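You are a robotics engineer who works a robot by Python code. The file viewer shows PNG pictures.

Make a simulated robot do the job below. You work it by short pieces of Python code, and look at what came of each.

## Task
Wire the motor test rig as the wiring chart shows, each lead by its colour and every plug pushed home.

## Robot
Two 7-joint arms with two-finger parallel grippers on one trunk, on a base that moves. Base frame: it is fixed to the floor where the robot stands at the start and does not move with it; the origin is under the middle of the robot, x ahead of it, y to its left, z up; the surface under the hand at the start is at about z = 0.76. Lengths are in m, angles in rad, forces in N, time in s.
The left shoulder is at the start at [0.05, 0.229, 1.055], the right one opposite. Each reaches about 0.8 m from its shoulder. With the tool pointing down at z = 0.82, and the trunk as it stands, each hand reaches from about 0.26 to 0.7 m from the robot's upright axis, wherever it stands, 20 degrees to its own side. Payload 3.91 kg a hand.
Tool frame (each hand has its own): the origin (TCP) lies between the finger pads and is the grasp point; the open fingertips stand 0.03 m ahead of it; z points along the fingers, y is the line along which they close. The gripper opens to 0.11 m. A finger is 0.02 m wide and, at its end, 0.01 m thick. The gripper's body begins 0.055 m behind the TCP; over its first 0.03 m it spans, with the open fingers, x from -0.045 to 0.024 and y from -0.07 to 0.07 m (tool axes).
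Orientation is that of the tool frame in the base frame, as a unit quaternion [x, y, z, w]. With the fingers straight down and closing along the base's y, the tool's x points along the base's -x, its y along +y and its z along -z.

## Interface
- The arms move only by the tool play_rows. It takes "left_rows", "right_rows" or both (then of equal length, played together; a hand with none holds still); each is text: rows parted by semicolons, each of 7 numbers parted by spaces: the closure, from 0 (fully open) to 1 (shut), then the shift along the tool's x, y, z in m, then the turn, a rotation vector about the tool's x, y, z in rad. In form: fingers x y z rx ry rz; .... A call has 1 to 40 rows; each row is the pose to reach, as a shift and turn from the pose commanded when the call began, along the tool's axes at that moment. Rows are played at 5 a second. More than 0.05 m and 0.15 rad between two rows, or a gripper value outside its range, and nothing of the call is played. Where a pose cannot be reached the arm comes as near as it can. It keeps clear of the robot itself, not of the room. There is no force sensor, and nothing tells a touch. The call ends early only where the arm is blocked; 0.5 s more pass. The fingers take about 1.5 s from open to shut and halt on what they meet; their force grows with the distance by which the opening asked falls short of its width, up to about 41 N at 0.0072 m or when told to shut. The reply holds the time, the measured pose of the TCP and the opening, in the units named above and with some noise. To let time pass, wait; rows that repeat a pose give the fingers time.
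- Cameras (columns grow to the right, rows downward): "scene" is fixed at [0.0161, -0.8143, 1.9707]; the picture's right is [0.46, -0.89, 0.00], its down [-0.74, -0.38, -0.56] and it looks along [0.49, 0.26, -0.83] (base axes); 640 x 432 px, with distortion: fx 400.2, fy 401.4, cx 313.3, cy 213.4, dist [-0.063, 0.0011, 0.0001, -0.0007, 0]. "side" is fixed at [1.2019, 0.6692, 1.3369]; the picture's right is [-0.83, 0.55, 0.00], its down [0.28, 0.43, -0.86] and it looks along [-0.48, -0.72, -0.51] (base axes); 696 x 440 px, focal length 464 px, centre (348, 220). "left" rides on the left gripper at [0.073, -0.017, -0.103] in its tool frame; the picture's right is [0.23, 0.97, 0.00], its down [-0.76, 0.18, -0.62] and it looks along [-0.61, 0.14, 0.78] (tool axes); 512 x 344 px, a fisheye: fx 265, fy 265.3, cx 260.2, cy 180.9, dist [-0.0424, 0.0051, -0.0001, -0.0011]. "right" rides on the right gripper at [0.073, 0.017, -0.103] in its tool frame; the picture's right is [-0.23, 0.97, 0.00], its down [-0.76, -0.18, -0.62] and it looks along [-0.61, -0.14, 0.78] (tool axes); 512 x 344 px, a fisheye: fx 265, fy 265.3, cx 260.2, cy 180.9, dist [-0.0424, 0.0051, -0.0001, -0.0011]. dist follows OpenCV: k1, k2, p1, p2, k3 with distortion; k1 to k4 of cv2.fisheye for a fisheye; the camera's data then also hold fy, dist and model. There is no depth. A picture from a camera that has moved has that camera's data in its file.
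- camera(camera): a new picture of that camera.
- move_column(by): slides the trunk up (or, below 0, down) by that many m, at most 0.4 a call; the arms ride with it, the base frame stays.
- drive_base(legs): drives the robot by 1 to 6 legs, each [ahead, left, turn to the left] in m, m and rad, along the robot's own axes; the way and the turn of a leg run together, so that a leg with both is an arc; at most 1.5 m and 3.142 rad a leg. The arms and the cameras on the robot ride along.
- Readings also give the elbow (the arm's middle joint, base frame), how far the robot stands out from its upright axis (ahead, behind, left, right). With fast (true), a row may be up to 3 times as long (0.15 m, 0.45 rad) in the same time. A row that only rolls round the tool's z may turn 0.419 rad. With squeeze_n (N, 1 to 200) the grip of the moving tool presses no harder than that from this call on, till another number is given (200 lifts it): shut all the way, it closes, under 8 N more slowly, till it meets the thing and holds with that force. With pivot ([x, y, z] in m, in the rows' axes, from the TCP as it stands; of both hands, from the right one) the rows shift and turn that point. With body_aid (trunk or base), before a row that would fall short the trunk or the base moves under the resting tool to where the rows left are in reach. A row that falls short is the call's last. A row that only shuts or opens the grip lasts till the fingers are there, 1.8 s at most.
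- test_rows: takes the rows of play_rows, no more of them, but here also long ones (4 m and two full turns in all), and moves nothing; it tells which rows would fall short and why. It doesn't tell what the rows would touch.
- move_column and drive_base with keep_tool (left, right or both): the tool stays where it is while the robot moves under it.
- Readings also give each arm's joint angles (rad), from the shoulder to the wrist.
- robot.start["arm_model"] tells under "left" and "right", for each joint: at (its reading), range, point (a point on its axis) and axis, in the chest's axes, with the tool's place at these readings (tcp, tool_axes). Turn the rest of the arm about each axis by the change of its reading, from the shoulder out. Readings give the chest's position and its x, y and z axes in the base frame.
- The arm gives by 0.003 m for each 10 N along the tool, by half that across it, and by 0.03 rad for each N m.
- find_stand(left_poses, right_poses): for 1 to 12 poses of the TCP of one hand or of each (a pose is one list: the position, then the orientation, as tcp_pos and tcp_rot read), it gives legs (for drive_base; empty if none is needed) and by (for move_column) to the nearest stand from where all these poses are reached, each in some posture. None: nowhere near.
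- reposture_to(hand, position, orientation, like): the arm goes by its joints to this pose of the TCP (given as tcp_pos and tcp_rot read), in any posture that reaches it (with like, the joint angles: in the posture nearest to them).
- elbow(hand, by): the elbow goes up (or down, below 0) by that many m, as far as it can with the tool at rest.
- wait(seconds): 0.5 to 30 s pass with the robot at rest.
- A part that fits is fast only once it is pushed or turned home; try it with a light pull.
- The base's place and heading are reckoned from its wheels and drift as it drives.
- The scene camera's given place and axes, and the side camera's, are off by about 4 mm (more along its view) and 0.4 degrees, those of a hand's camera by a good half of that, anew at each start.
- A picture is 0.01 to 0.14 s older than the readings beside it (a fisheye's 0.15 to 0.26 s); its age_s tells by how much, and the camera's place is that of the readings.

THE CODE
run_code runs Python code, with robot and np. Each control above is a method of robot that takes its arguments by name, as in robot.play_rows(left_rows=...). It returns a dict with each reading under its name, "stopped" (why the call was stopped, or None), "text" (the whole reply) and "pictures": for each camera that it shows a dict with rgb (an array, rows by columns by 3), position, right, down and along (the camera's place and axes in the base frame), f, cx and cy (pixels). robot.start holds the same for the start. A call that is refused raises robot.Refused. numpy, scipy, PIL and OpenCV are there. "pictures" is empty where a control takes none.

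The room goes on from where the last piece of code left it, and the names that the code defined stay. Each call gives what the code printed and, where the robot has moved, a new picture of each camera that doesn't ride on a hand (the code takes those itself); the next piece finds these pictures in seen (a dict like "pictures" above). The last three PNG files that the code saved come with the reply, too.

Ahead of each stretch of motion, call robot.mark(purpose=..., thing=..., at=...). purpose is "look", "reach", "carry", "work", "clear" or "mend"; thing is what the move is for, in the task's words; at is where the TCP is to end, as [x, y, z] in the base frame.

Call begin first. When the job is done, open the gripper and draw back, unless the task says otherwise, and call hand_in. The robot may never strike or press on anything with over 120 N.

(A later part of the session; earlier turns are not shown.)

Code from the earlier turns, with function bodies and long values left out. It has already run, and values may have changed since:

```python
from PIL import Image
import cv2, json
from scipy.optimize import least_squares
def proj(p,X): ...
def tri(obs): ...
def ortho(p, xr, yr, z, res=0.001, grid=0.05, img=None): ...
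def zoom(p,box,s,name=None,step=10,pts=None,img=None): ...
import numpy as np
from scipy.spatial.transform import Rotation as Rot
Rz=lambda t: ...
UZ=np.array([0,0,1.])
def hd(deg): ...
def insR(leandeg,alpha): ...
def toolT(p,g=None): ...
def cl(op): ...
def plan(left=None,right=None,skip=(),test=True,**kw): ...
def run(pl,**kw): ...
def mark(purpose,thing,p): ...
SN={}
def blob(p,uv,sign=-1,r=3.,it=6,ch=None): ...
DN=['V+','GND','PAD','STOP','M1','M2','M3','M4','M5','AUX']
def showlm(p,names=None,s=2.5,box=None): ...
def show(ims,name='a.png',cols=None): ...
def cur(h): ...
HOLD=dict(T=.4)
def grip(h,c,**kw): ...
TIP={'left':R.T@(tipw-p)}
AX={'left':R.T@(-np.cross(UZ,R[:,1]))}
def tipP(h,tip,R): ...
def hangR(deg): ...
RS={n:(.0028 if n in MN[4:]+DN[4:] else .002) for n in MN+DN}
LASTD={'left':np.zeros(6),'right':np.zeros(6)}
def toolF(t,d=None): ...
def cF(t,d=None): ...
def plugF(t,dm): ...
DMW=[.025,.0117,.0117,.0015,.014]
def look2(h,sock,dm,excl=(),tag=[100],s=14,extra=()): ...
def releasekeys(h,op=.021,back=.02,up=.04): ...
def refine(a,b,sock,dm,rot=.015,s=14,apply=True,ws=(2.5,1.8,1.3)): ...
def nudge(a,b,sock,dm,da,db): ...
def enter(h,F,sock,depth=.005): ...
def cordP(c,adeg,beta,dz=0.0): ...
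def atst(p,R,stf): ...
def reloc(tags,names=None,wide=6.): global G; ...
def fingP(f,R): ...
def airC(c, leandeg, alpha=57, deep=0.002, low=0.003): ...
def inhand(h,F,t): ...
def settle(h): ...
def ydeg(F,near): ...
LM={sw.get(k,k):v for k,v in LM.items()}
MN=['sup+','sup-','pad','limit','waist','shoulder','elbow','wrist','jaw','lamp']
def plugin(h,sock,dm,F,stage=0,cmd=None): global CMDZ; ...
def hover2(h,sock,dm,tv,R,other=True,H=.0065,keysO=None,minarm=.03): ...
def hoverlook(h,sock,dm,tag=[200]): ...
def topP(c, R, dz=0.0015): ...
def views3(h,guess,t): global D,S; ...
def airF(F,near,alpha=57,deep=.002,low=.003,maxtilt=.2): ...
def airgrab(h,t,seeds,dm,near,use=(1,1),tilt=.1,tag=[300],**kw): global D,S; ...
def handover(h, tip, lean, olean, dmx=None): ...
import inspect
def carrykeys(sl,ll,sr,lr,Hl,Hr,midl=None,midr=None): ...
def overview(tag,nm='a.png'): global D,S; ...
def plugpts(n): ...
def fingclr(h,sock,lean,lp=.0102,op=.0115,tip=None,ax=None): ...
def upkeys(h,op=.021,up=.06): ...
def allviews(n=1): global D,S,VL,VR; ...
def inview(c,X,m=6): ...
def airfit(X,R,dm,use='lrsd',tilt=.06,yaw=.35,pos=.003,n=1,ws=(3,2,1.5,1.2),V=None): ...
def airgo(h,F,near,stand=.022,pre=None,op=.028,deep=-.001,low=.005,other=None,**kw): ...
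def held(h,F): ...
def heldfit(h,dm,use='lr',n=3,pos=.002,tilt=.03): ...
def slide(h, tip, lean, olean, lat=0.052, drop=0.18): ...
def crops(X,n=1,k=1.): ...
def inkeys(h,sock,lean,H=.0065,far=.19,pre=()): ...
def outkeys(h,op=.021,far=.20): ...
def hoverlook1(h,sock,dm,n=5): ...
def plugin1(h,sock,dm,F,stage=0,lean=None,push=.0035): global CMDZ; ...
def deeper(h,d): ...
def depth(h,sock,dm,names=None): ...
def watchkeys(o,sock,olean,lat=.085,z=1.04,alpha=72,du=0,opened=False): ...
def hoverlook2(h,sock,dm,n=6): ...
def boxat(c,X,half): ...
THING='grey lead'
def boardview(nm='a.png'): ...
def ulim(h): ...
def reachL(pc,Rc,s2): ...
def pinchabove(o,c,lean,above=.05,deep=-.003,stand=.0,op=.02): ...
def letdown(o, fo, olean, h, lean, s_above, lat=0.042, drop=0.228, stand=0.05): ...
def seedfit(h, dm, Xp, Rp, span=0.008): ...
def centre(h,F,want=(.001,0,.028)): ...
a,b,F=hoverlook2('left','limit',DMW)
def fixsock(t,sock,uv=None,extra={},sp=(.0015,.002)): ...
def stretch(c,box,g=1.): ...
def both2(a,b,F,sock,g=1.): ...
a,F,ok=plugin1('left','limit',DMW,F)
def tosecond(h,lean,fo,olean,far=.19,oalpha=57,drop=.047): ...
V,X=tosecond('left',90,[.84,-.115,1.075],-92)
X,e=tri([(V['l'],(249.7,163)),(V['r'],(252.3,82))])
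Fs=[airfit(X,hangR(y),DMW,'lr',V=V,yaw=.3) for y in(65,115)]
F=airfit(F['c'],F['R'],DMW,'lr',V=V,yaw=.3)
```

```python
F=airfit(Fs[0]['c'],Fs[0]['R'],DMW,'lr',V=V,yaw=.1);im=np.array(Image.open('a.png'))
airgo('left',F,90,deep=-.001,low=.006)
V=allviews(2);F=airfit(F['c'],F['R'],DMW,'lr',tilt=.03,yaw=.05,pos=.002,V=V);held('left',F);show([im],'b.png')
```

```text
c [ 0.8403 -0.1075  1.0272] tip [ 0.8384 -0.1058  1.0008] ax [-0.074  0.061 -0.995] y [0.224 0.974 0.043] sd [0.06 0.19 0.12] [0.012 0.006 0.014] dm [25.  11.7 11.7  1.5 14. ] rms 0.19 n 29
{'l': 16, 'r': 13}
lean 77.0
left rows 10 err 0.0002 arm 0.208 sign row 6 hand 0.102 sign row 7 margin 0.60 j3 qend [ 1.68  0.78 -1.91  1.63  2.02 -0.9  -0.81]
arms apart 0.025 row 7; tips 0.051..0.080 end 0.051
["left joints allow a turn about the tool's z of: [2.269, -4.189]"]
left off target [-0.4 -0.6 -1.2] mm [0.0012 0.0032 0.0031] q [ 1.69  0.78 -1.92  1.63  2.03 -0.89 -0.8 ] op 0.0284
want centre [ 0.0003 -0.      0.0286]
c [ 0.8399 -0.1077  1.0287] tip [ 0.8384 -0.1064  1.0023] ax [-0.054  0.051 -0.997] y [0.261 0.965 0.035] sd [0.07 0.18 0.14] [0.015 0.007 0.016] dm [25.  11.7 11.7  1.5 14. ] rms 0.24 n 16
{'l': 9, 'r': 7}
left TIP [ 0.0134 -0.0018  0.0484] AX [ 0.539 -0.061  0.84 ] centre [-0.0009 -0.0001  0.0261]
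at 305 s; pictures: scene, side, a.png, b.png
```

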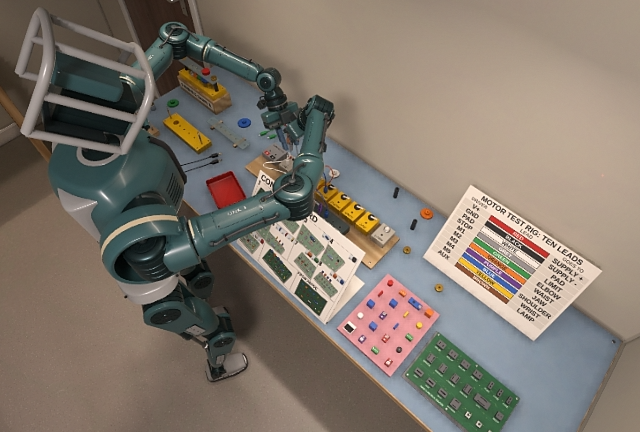

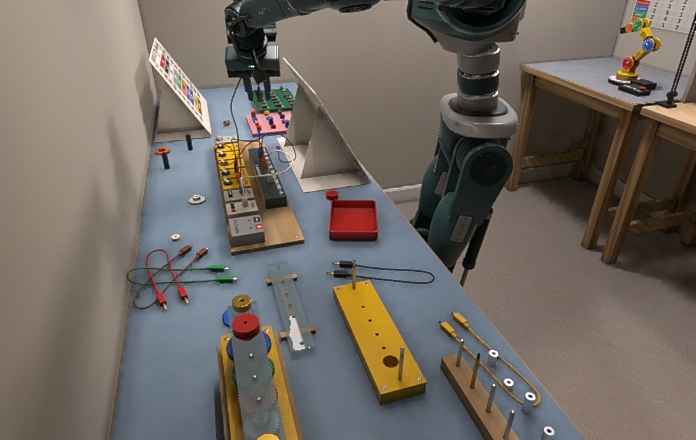

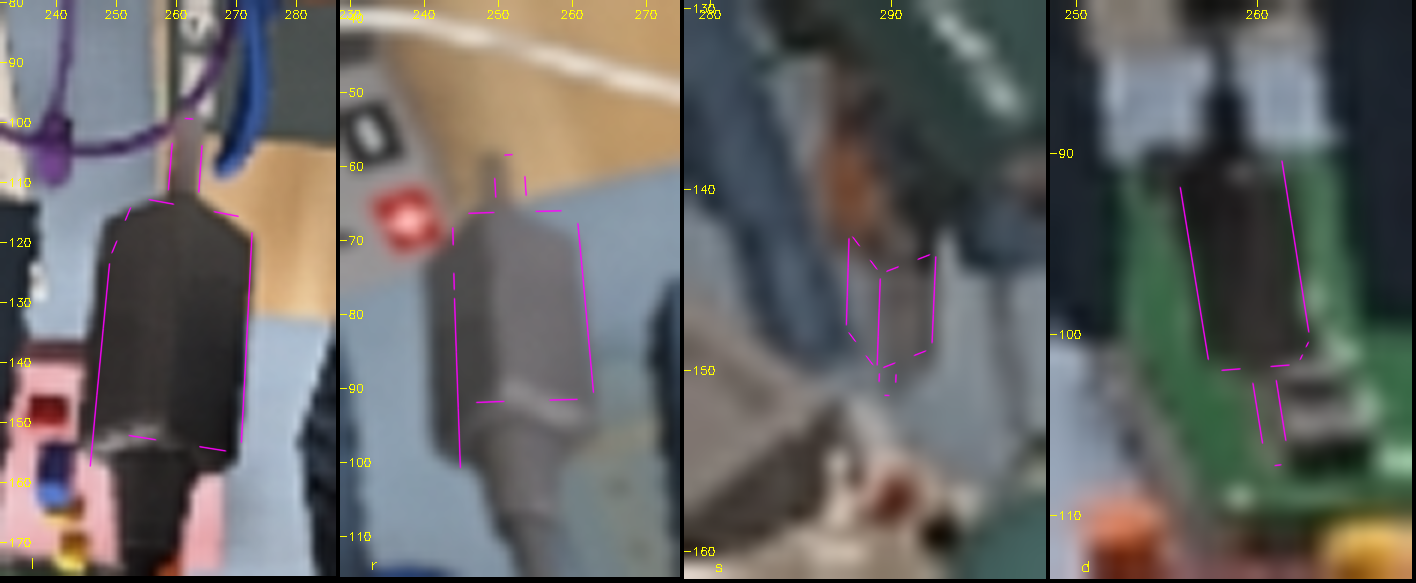

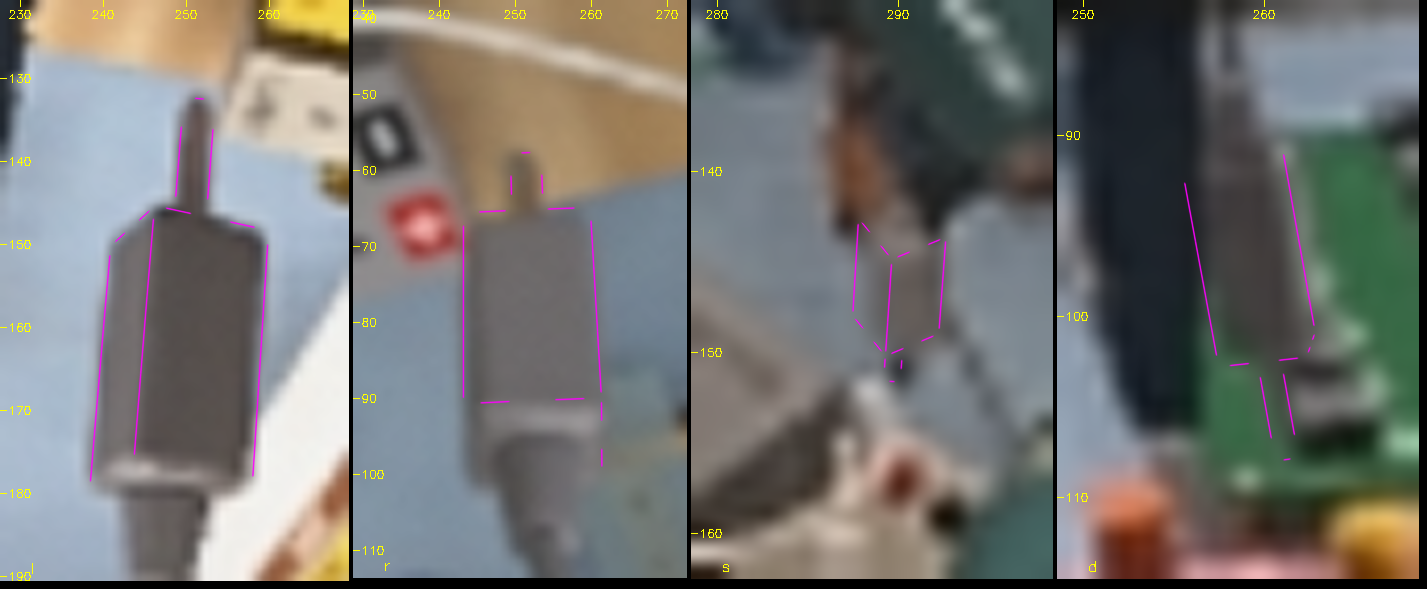

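```python
V=allviews(2);X=F['c'].copy()
Fs=[airfit(X+[0,0,-.001],hangR(y),DMW,'lr',V=V,yaw=.2,pos=.002) for y in(35,50)]
F=Fs[1];print([ydeg(f,60) for f in Fs]);held('left',F)
show([zoom(SN[VL],(120,40,400,230),2.5,None,20),zoom(SN[VR],(120,0,400,230),2.5,None,20)],'b.png')
```

```text
c [ 0.84   -0.108   1.0281] tip [ 0.84   -0.1066  1.0017] ax [ 0.001  0.055 -0.998] y [0.791 0.61  0.034] sd [0.08 0.14 0.1 ] [0.008 0.007 0.027] dm [25.  11.7 11.7  1.5 14. ] rms 0.29 n 28
{'l': 16, 'r': 12}
c [ 0.84   -0.1081  1.0281] tip [ 0.84   -0.1067  1.0016] ax [ 0.     0.055 -0.998] y [0.769 0.638 0.035] sd [0.08 0.13 0.1 ] [0.008 0.007 0.025] dm [25.  11.7 11.7  1.5 14. ] rms 0.28 n 27
{'l': 15, 'r': 12}
[np.float64(37.63015977527209), np.float64(39.65255358558201)]
left TIP [ 0.0137 -0.0002  0.0489] AX [ 0.553 -0.009  0.833] centre [-0.0009  0.      0.0268]
at 305 s; pictures: a.png, b.png
```

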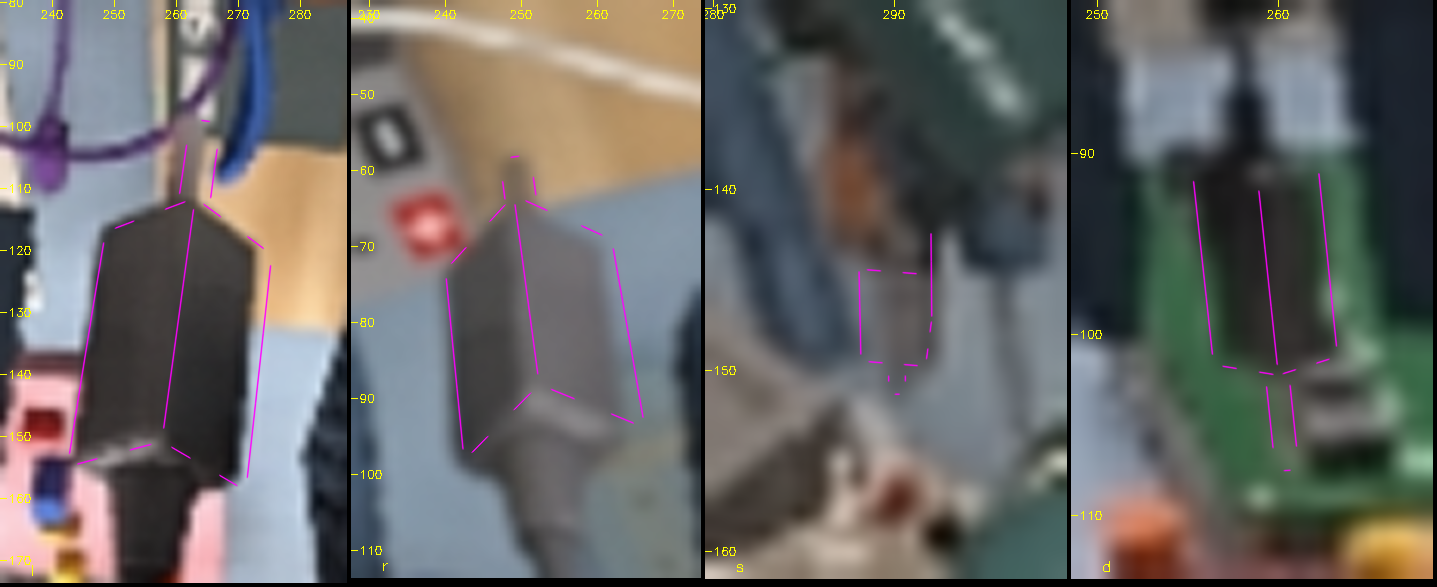

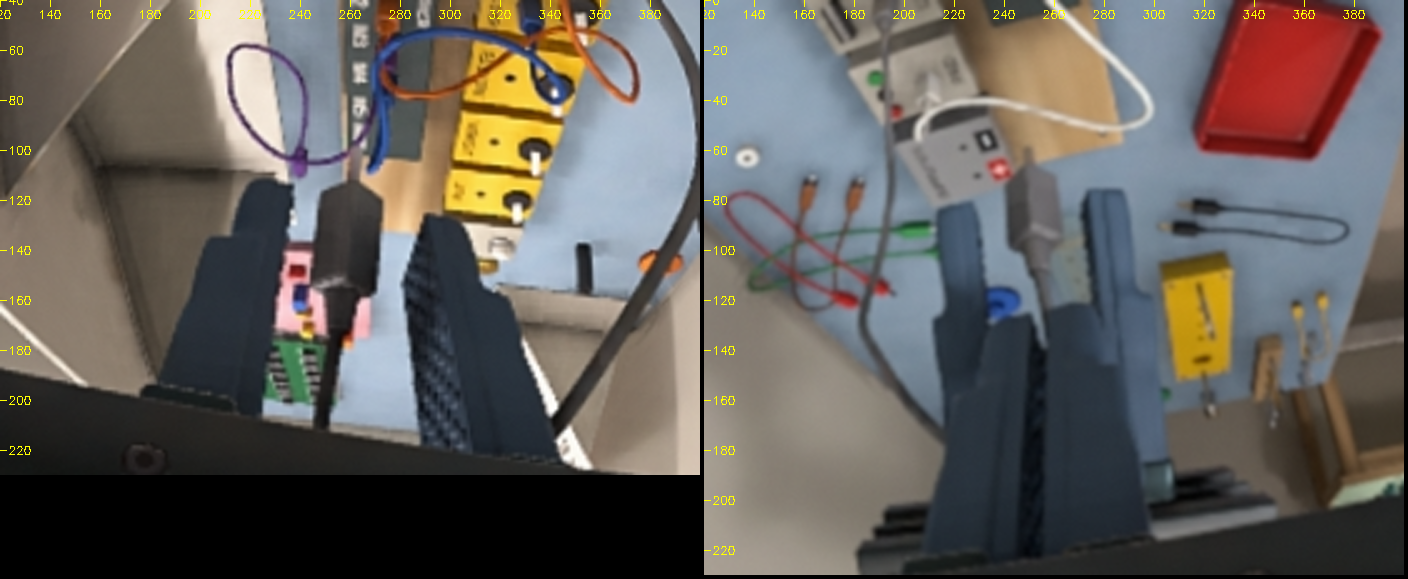

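```python
def turnabout(h,X,deg,**kw):
    p,R=cur(h);Q=Rz(np.radians(deg));pl=plan(**{h:[dict(p=X+Q@(p-X),R=Q@R,w=.4),HOLD]},test=False);run(pl)
X=F['c'].copy();turnabout('left',X,17)
V=allviews(2)
Fs=[airfit(X,hangR(y),DMW,'lr',V=V,yaw=.2,pos=.002) for y in(45,60,75)];print([round(ydeg(f,60)) for f in Fs])
```

```text
left rows 9 err 0.0000 arm 0.190 sign row 6 hand 0.096 sign row 6 margin 0.53 j3 qend [ 1.78  0.8  -2.04  1.78  1.83 -0.72 -0.33]
arms apart 0.023 row 0; tips 0.052..0.052 end 0.052
["left joints allow a turn about the tool's z of: [2.618, -3.665]"]
left off target [ 0.6 -1.1  1.5] mm [-0.003   0.0007 -0.003 ] q [ 1.78  0.8  -2.04  1.77  1.84 -0.72 -0.34] op 0.0284
c [ 0.8401 -0.1089  1.0289] tip [ 0.8386 -0.1074  1.0025] ax [-0.056  0.058 -0.997] y [0.583 0.813 0.014] sd [0.07 0.14 0.11] [0.009 0.008 0.022] dm [25.  11.7 11.7  1.5 14. ] rms 0.26 n 25
{'l': 15, 'r': 10}
c [ 0.8402 -0.1086  1.0292] tip [ 0.8386 -0.1073  1.0028] ax [-0.061  0.05  -0.997] y [0.555 0.832 0.008] sd [0.06 0.17 0.12] [0.01  0.009 0.021] dm [25.  11.7 11.7  1.5 14. ] rms 0.26 n 24
{'l': 13, 'r': 11}
c [ 0.8401 -0.1103  1.0277] tip [ 0.8388 -0.1089  1.0013] ax [-0.049  0.053 -0.997] y [0.466 0.884 0.024] sd [0.06 0.16 0.12] [0.01  0.006 0.018] dm [25.  11.7 11.7  1.5 14. ] rms 0.29 n 26
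{'l': 16, 'r': 10}
[54, 56, 62]
at 307 s; pictures: scene, side, a.png
```

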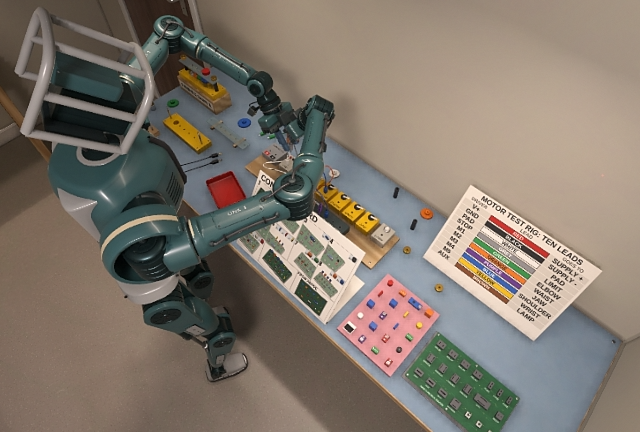

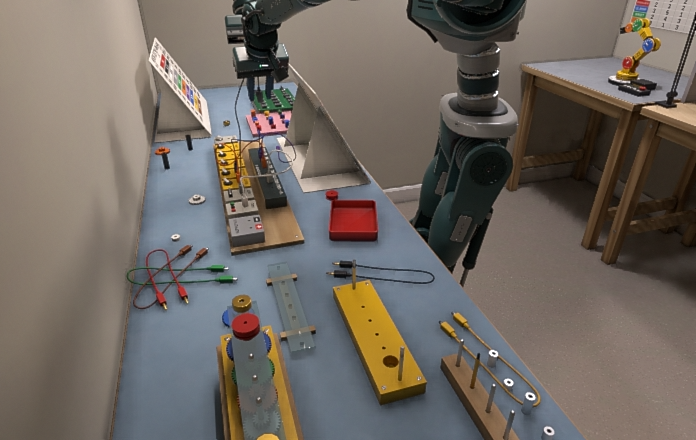

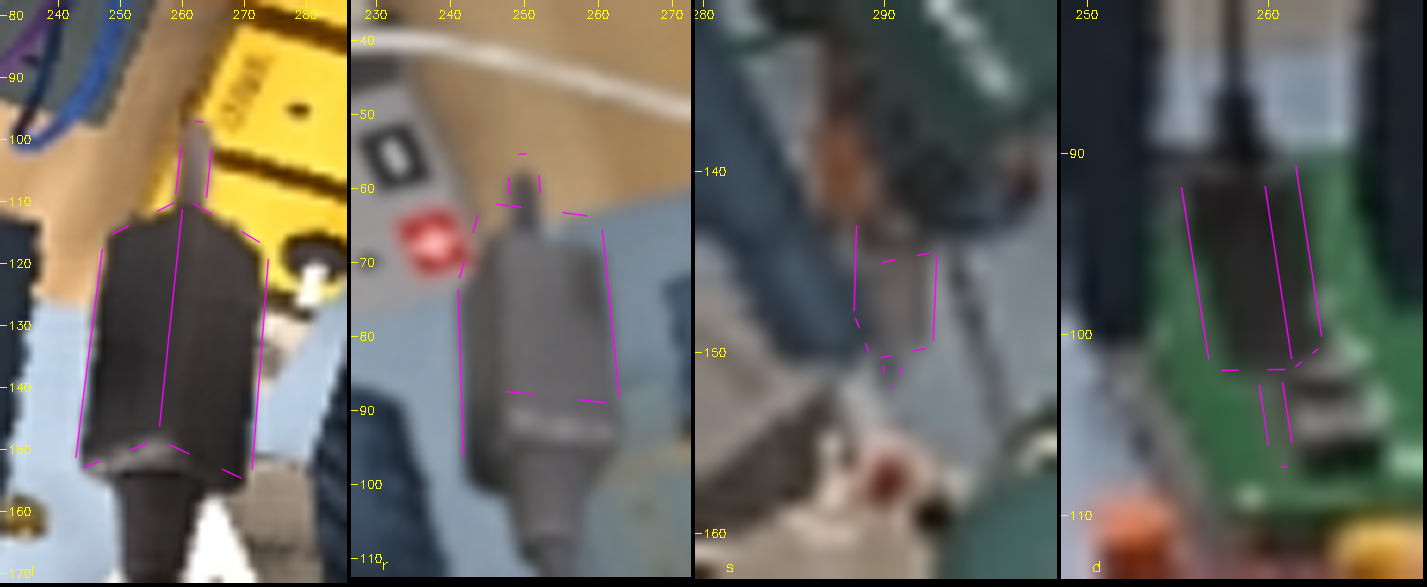

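```python
grip('left',1.0)
TIP['left']=np.array([.0137,0,.0489]);AX['left']=np.array([.55,0,.835])
V=allviews(3);F0=plugF(VL,DMW);X=seedfit('left',DMW,F0['c'],F0['R'],.002)
F=airfit(X,F0['R'],DMW,'lr',V=V,yaw=.03,pos=.002,tilt=.03);held('left',F);print(ydeg(F,94))
```

```text
left opening 0.0152 t 307.4
c [ 0.8407 -0.1089  1.0295] tip [ 0.8403 -0.108   1.003 ] ax [-0.016  0.037 -0.999] y [-0.008 -0.999 -0.037] sd [0.07 0.13 0.11] [0.01  0.007 0.014] dm [25.  11.7 11.7  1.5 14. ] rms 0.23 n 26
{'l': 12, 'r': 14}
left TIP [ 0.0139 -0.0001  0.049 ] AX [ 0.542 -0.009  0.84 ] centre [-0.0005  0.0002  0.0267]
89.56089287312426
at 307 s; pictures: scene, side, a.png
```

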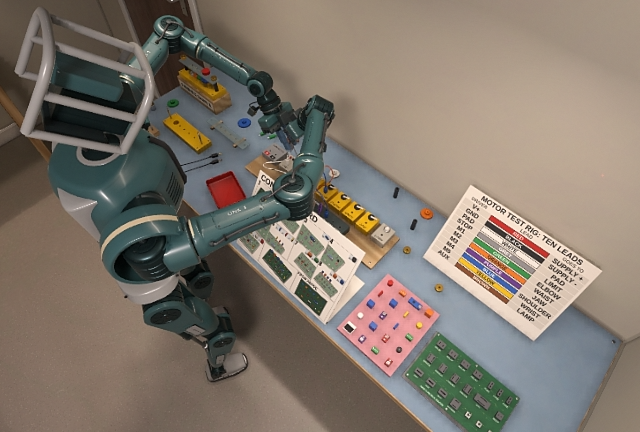

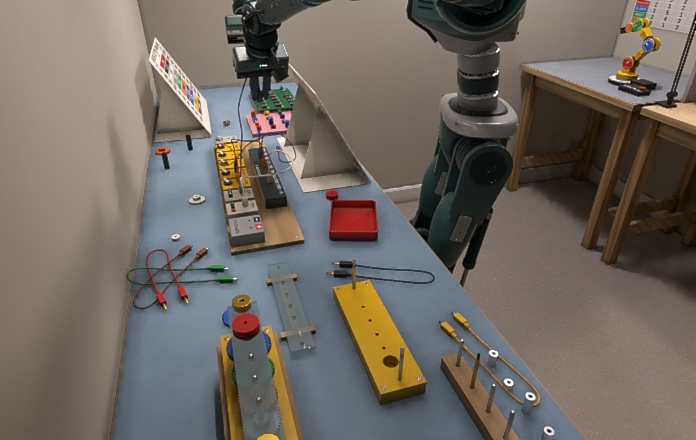

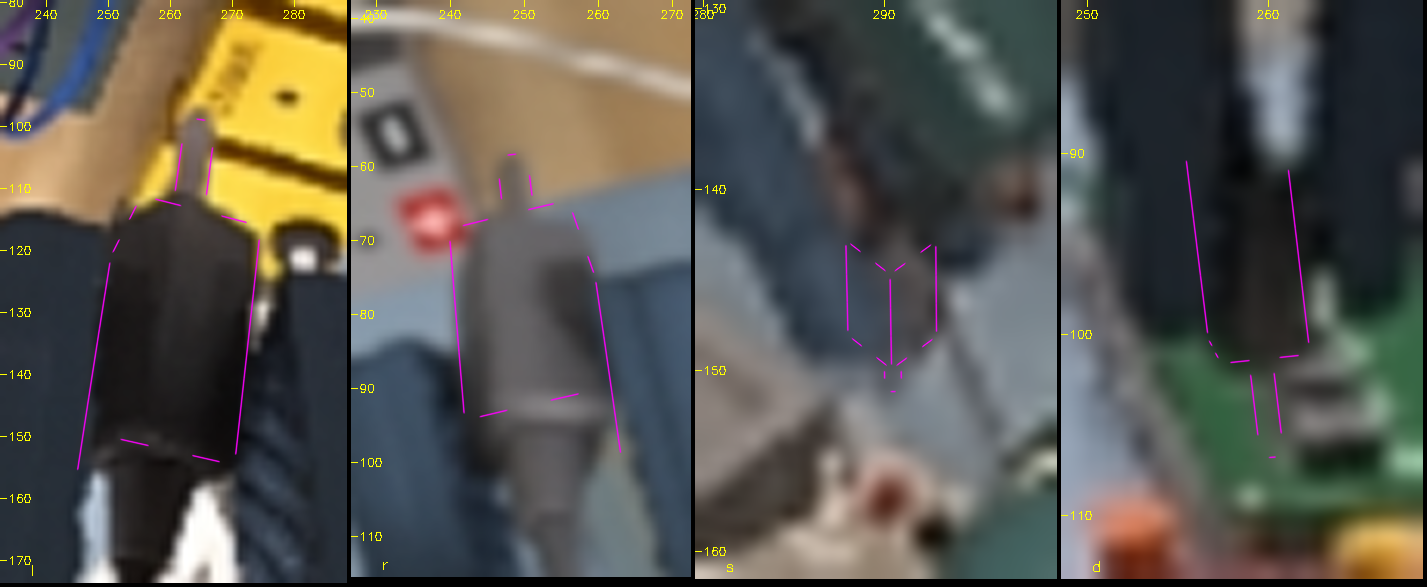

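```python
YO={'left':0.,'right':0.}
def plugF(t,dm):
    h=SN[t]['h'];p,R=toolF(t);ax=R@AX[h];ax/=np.linalg.norm(ax);x=R[:,1]-ax*(ax@R[:,1]);x/=np.linalg.norm(x);tip=p+R@TIP[h]
    x=Rot.from_rotvec(-ax*np.radians(YO[h])).apply(x)
    return dict(c=tip-ax*(dm[0]/2+dm[4]),R=np.stack([x,np.cross(ax,x),ax],1),dm=np.array(dm),tip=tip,ax=ax)
YO['left']=-28;F0=plugF(VL,DMW);F=airfit(F0['c'],F0['R'],DMW,'lr',V=V,yaw=.08,pos=.002,tilt=.03,ws=(2,1.5,1.2));held('left',F);print(ydeg(F,70))
for l in range(75,111,5): print(l,fingclr('left','STOP',l,lp=.014,op=.016))
```

```text
c [ 0.8409 -0.1085  1.0289] tip [ 0.8406 -0.1069  1.0025] ax [-0.012  0.061 -0.998] y [-0.429 -0.902 -0.05 ] sd [0.09 0.15 0.11] [0.009 0.009 0.02 ] dm [25.  11.7 11.7  1.5 14. ] rms 0.27 n 25
{'l': 12, 'r': 13}
left TIP [0.015  0.0003 0.0489] AX [ 0.562 -0.003  0.827] centre [0.0001 0.0004 0.027 ]
64.54510295791891
75 (0.2, 'PAD', 0.036)
80 (1.5, 'PAD', 0.036)
85 (3.6, 'PAD', 0.036)
90 (5.5, 'PAD', 0.036)
95 (3.0, 'PAD', 0.036)
100 (1.3, 'PAD', 0.036)
105 (0.0, 'PAD', 0.036)
110 (-0.7, 'PAD', 0.036)
at 307 s; pictures: a.png
```

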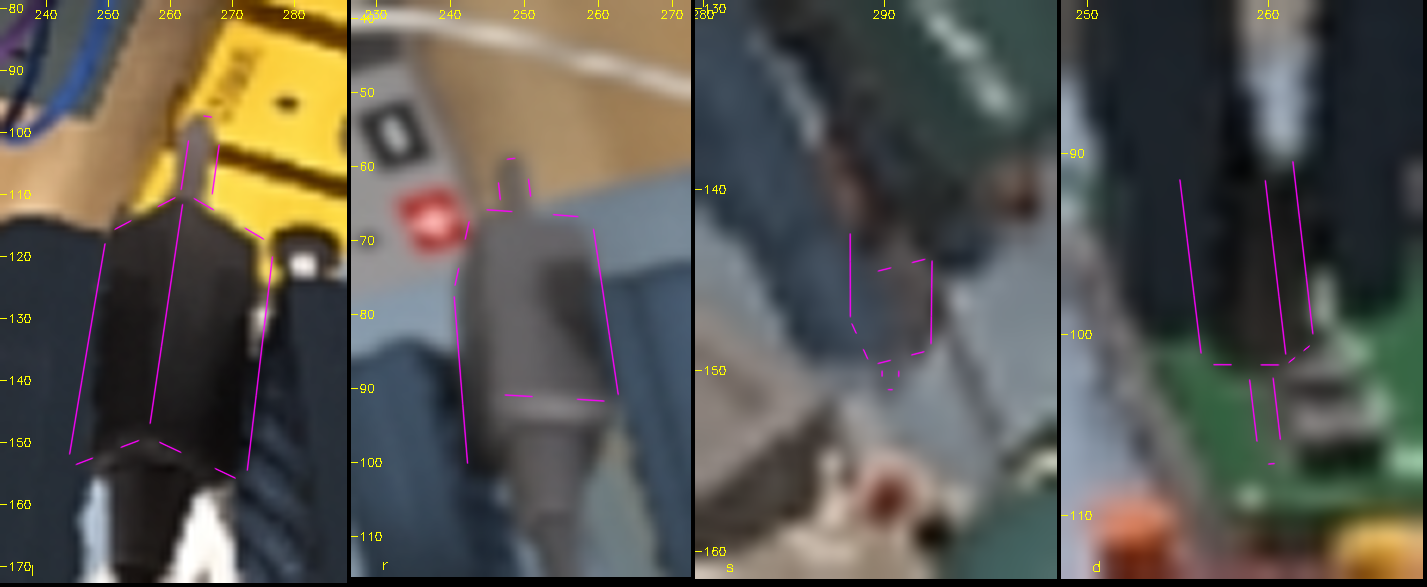

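```python
Xt,e=tri([(V['l'],(264.3,100.4)),(V['r'],(248.3,60.2))]);p,R=toolT(SN[VL]);print(e,R.T@(Xt+F['ax']*.0015-p))
TIP['left']=(R.T@(Xt+F['ax']*.0015-p));AX['left']=np.array([.552,-.004,.834]);YO['left']=-29
kl,RL_=inkeys('left','STOP',88,far=.15,pre=[dict(T=1.0)],H=.008)
pl=plan(left=kl,right=watchkeys('right','STOP',-95,lat=.06,z=1.05,alpha=74,du=.0),test=False,skip=('knobs',))
assert min(pl[h]['ck']['arm'] for h in pl)>.03 and max(pl[h]['ck']['err'] for h in pl)<.002
mark('carry',THING,tipP('left',LM['STOP'],RL_));run(pl)
a,b,F=hoverlook2('left','STOP',DMW)
```

```text
[array([0.32, 0.13]), array([ 0.26, -0.11])] [ 0.0142 -0.0001  0.049 ]
left rows 22 err 0.0002 arm 0.093 sign row 18 hand 0.037 sign row 19 margin 0.53 j3 qend [ 1.29  0.55 -2.01  1.36  1.9  -0.45 -0.73]
right rows 22 err 0.0002 arm 0.193 sign row 0 hand 0.098 sign row 13 margin 0.47 j2 qend [ 1.67  0.18 -1.79  1.15  1.97 -1.25 -0.93]
arms apart 0.024 row 3; tips 0.050..0.226 end 0.226
["left joints allow a turn about the tool's z of: [2.269, -4.363]", "right joints allow a turn about the tool's z of: [4.189, -2.094]"]
left off target [ 0.3  0.9 -1.4] mm [ 0.0014 -0.0012  0.0017] q [ 1.29  0.56 -2.    1.36  1.88 -0.45 -0.72] op 0.0152
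right off target [-1.8 -0.6  0.5] mm [0.0088 0.0031 0.0004] q [ 1.68  0.18 -1.8   1.16  1.98 -1.25 -0.93] op 0.0178
L437 fix [-3.3  0.6 -1.5  0.2  0.3 -0.3] {'M1': 0.11}
L437 socket seen - marked px [-1.1  -5.35] pk 15 at [270.  95.]
R437 fix [ 0.  -2.1 -0.8 -1.1 -0.  -0. ] {'M1': 0.14}
R437 socket seen - marked px [5.43 0.75] pk 11 at [256.  48.]
tip-socket mm [-2.88  1.62  5.1 ] ax [-0.003  0.002 -1.   ] arm clr [0.093, 0.2]
at 312 s; pictures: scene, side, a.png, b.png
```

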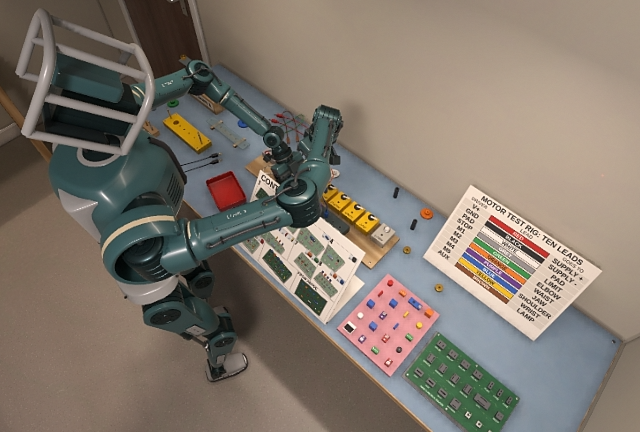

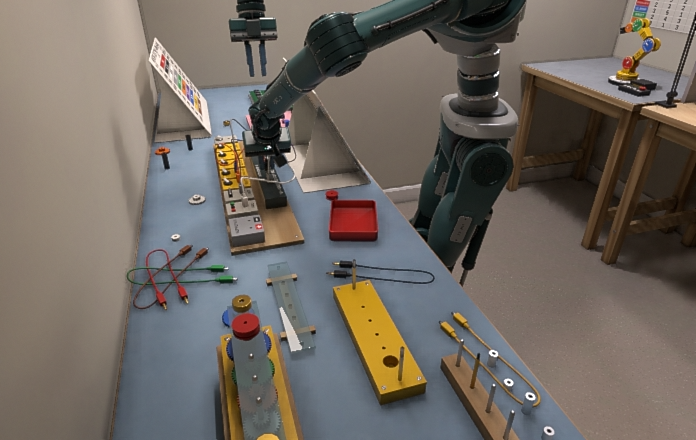

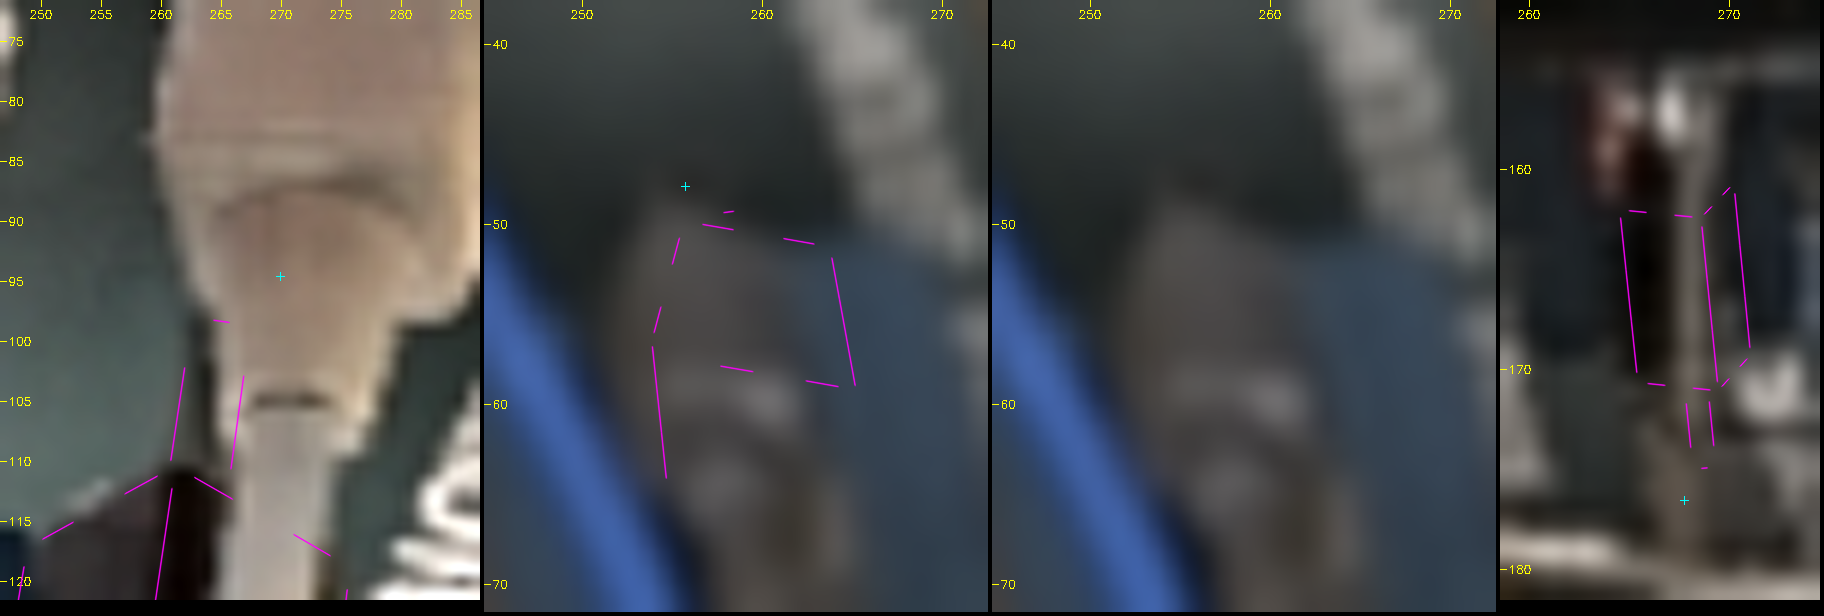

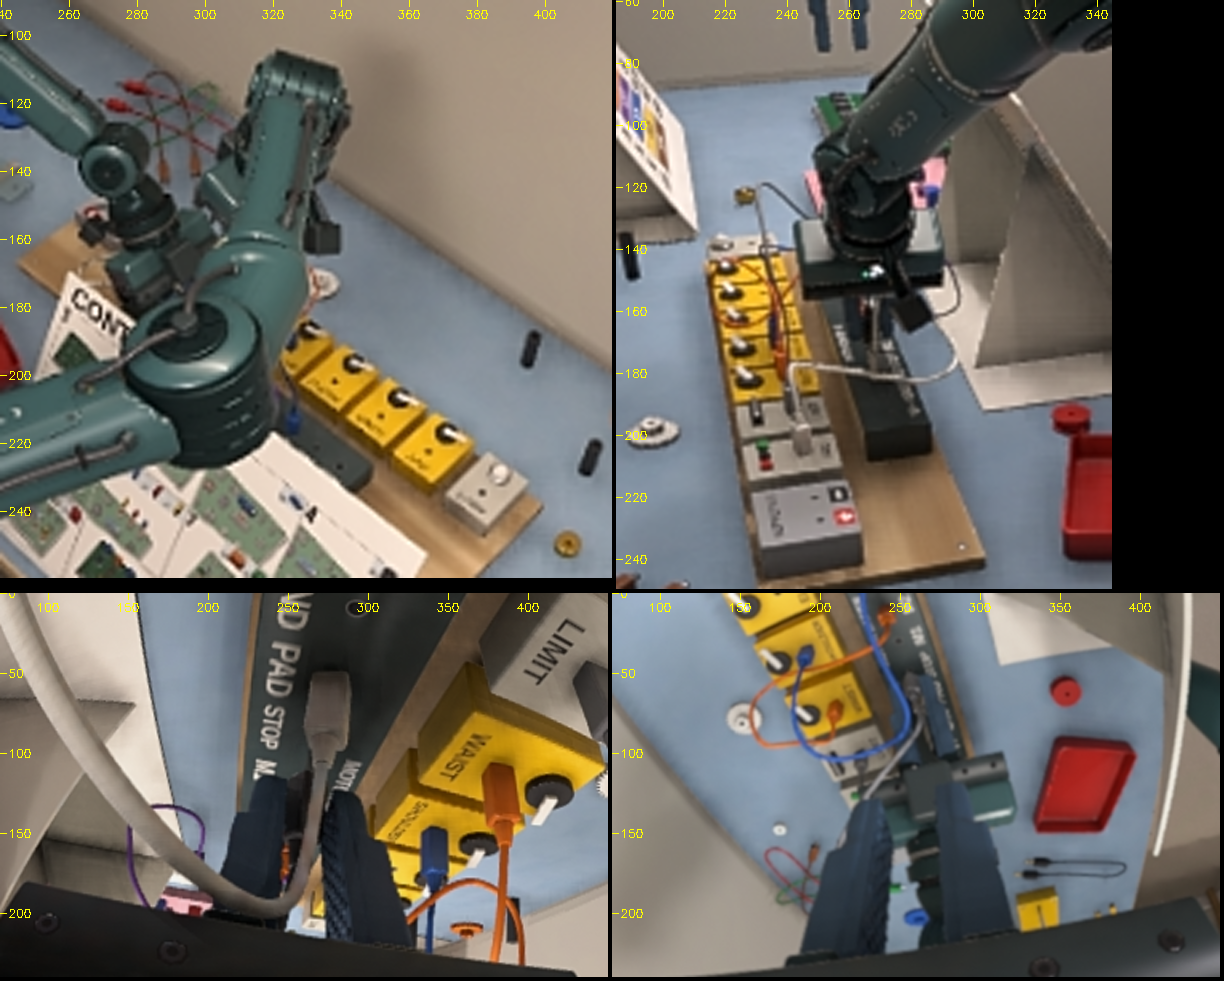

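```python
SN[a]['dp']=np.zeros(6);LASTD['left']=np.zeros(6)
cands=[t for t in SN if 'dp' in SN[t] and len(SN[t].get('ob',{}))>=2]
def covers(t,X):
    c=cF(t);return inview(c,X,12) and np.linalg.norm(c['position']-X)<.24 and proj(c,X)[1]<190
print([(t,list(SN[t]['ob'])) for t in cands if covers(t,np.array([.815,-.149,.802]))])
ims=[]
for t in ['L202','L203','R202','L429',a]:
    im=ortho(cF(t),(.80,.87),(-.23,-.07),.802,.0002,0);cv2.putText(im,t,(5,15),0,.5,(255,255,0),1)
    for n in('GND','PAD','STOP','M1','M2'): cv2.drawMarker(im,(int(round((-.07-LM[n][1])/.0002)),int(round((.87-LM[n][0])/.0002))),(0,255,255),cv2.MARKER_CROSS,9,1)
    ims.append(im)
show(ims,cols=2)
```

```text
[('L202', ['limit', 'STOP', 'M1', 'M2']), ('L115', ['limit', 'STOP', 'M1', 'M2']), ('L116', ['limit', 'GND', 'STOP', 'M1', 'M2']), ('L117', ['limit', 'GND', 'STOP', 'M1', 'M2']), ('R203', ['shoulder', 'elbow', 'M4']), ('L203', ['limit', 'M1']), ('R118', ['shoulder', 'elbow', 'M4']), ('L118', ['limit', 'M1']), ('R119', ['shoulder', 'elbow', 'M4']), ('L119', ['limit', 'M1']), ('R120', ['shoulder', 'elbow', 'M4']), ('L120', ['limit', 'M1']), ('R406', ['elbow', 'STOP', 'M1']), ('R407', ['elbow', 'STOP', 'M1']), ('R50', ['elbow', 'STOP', 'M1']), ('R51', ['elbow', 'STOP', 'M1']), ('R408', ['elbow', 'STOP', 'M1']), ('R409', ['elbow', 'M1']), ('R410', ['elbow', 'M1']), ('R411', ['elbow', 'M1']), ('L428', ['V+', 'GND']), ('L429', ['V+', 'GND', 'M1']), ('L430', ['V+', 'GND', 'M1']), ('L431', ['V+', 'GND', 'M1'])]
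at 312 s; pictures: a.png
```

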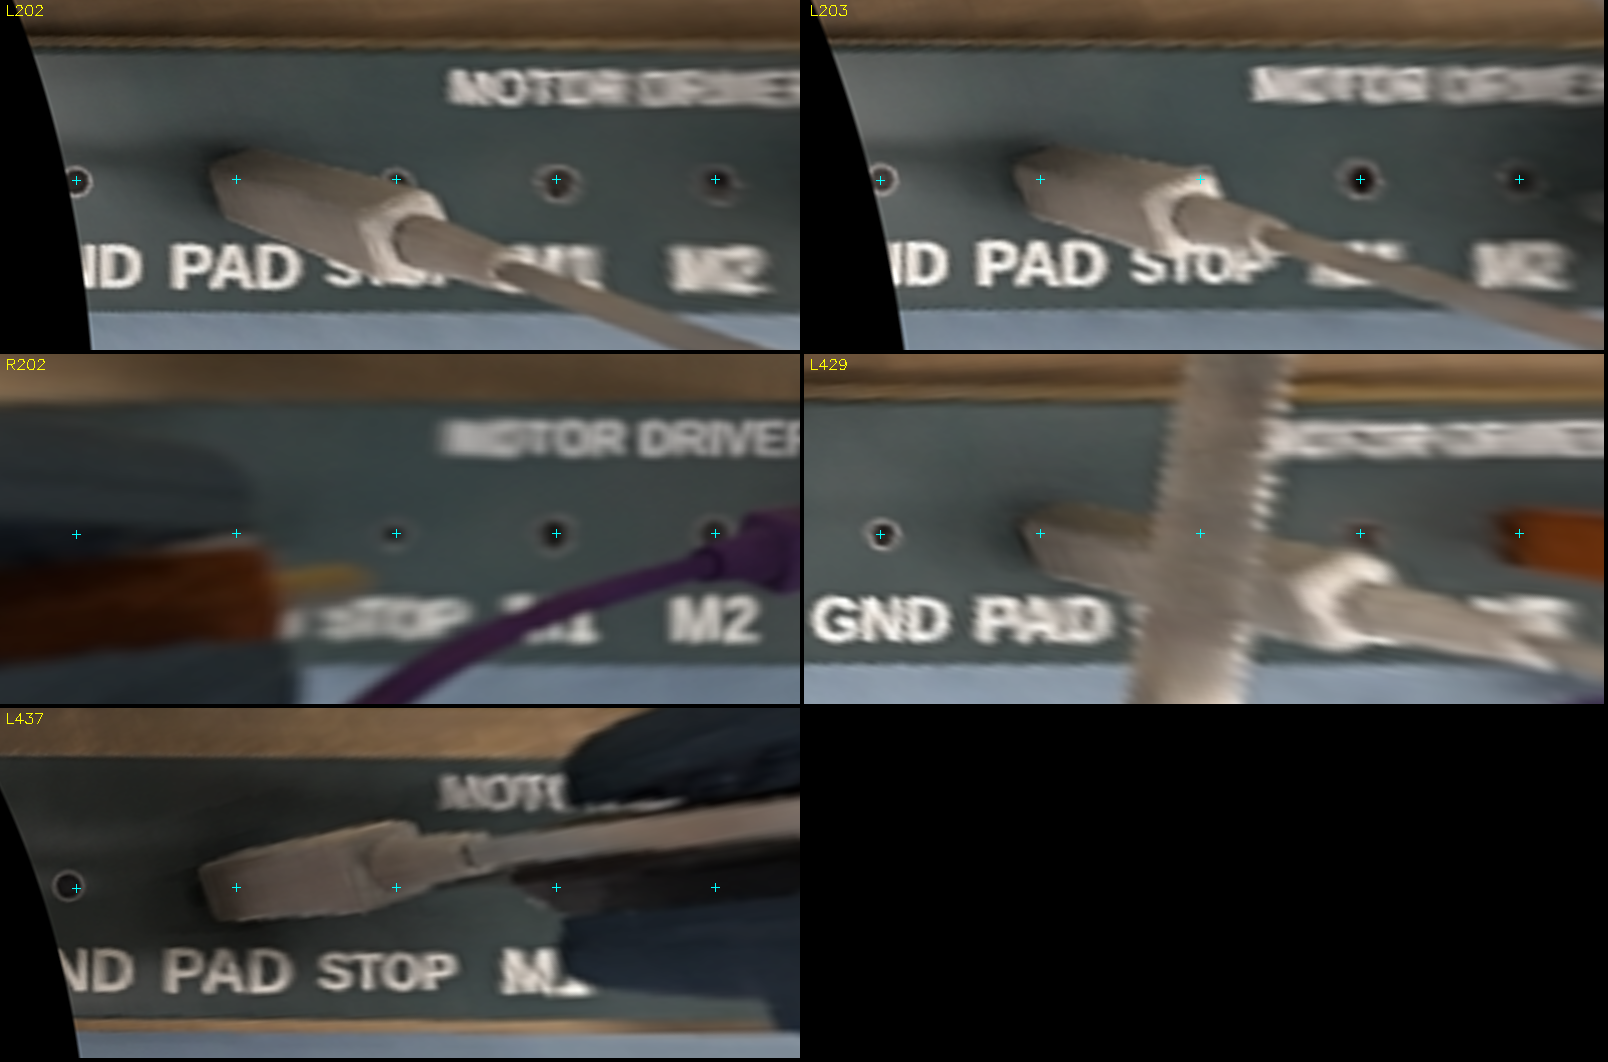

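```python
def labelobs(t,n,hw=.0155,res=.0001):
    c=cF(t);X=LM[n]+[-.0172,0,0];im=ortho(c,(X[0]-.0068,X[0]+.0068),(X[1]-hw,X[1]+hw),X[2],res,0).astype(float).mean(2)
    def ext(pr):
        lo=np.percentile(np.r_[pr[:8],pr[-8:]],30);hi=np.percentile(pr,70);i=np.where(pr>(lo+hi)/2)[0];return (i[0]+i[-1])/2*res,(i[-1]-i[0])*res
    cu,su=ext(np.percentile(im,85,axis=1));cv,sv=ext(np.percentile(im,90,axis=0))
    Y=np.array([X[0]+.0068-cu,X[1]+hw-cv,X[2]]);print(t,n,'label off mm',((Y-X)*1e3).round(2)[:2],'size',round(su*1e3,1),round(sv*1e3,1));return X,proj(c,Y)
def solvepose(t,obs,sp=(.0015,.002)):
    X=np.array([o[0] for o in obs]);U=np.array([o[1] for o in obs]);sg=np.array([o[2] for o in obs])[:,None]
    f=lambda x:np.r_[((proj(cF(t,x),X)-U)/sg).ravel(),x[:3]/sp[0],x[3:]/sp[1]]
    d=least_squares(f,SN[t].get('dp',np.zeros(6)),x_scale=.001).x;SN[t]['dp']=d;LASTD[SN[t]['h']]=d.copy();print(t,(d*1e3).round(1),(proj(cF(t),X)-U).round(2).tolist())
def sockobs(t,n,uv=None):
    c=cF(t);u=proj(c,LM[n]) if uv is None else np.array(uv,float);r=np.linalg.norm(proj(c,LM[n]+[RS[n],0,0])-proj(c,LM[n]));bb,pk=blob(c,u,-1,r+1.0);return LM[n],bb,.15
for t in('L202','L203','L429'): labelobs(t,'PAD')
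def fixSTOP(t,d0):
    SN[t]['dp']=np.array(d0,float)
    for it in range(2):
        obs=[(*labelobs(t,n),.2) for n in('PAD','STOP')]
        if inview(cF(t),LM['GND'],6): obs.append(sockobs(t,'GND'))
        solvepose(t,obs)
fixSTOP(a,[-.0005,-.0016,0,0,0,0])
F=plugF(a,DMW);SN[b]['dp']=SN[b]['dp'];both2(a,b,F,'STOP')
```

```text
L202 PAD label off mm [0.  0.3] size 8.8 25.4
L203 PAD label off mm [0.6 0. ] size 8.8 25.4
L429 PAD label off mm [ 0.25 -0.05] size 8.9 26.7
L437 PAD label off mm [-0.1   0.45] size 8.8 25.1
L437 STOP label off mm [-0.05  0.2 ] size 7.3 26.8
Traceback (most recent call last):
  File "code164", line 20, in <module>
    fixSTOP(a,[-.0005,-.0016,0,0,0,0])
    ~~~~~~~^^^^^^^^^^^^^^^^^^^^^^^^^^^
  File "code164", line 19, in fixSTOP
    solvepose(t,obs)
    ~~~~~~~~~^^^^^^^
  File "code164", line 8, in solvepose
    X=np.array([o[0] for o in obs]);U=np.array([o[1] for o in obs]);sg=np.array([o[2] for o in obs])[:,None]
                                      ~~~~~~~~^^^^^^^^^^^^^^^^^^^^^
ValueError: setting an array element with a sequence. The requested array has an inhomogeneous shape after 1 dimensions. The detected shape was (3,) + inhomogeneous part.
at 312 s; pictures: none, as the robot has not moved
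```

```python
def sockobs(t,n,res=.0001):
    c=cF(t);X=LM[n].copy()
    for it in range(3):
        r=RS[n]+.0004;im=ortho(c,(X[0]-r,X[0]+r),(X[1]-r,X[1]+r),X[2],res,0).astype(float).mean(2);i,j=np.indices(im.shape);m=np.hypot(i*res-r,j*res-r)<r
        lo,hi=np.percentile(im[m],5),np.percentile(im[m],90);w=np.clip((lo+hi)/2-im,0,(hi-lo)*.3)*m
        X=np.array([X[0]+r-(w*i).sum()/w.sum()*res,X[1]+r-(w*j).sum()/w.sum()*res,X[2]])
    print(t,n,'socket off mm',((X-LM[n])*1e3).round(2)[:2]);return LM[n],proj(c,X),.15
src=inspect.getsource(labelobs).replace('-.0172','-.0170');exec(src)
fixSTOP(a,[-.0005,-.0016,0,0,0,0])
F=plugF(a,DMW);both2(a,b,F,'STOP')
show([showlm(cF(b),MN+DN,7,(215,0,300,80))],'b.png')
```

```text
L437 PAD label off mm [-0.3   0.45] size 8.8 25.1
L437 STOP label off mm [-0.25  0.2 ] size 7.3 26.8
L437 GND socket off mm [-0.13  0.26]
L437 [-0.3 -1.9 -0.1 -0.3  0.2  1.2] [[0.13, 0.22], [0.01, -0.09], [-0.06, -0.07]]
L437 PAD label off mm [-0.05  0.15] size 8.7 25.1
L437 STOP label off mm [ 0.  -0.1] size 7.2 26.8
L437 GND socket off mm [ 0.04 -0.03]
L437 [-0.3 -1.9 -0.  -0.1  0.2  1.2] [[0.08, 0.22], [0.04, -0.1], [-0.05, -0.06]]
tip-socket [ 0.16 -0.9   6.54]
at 312 s; pictures: a.png, b.png
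```

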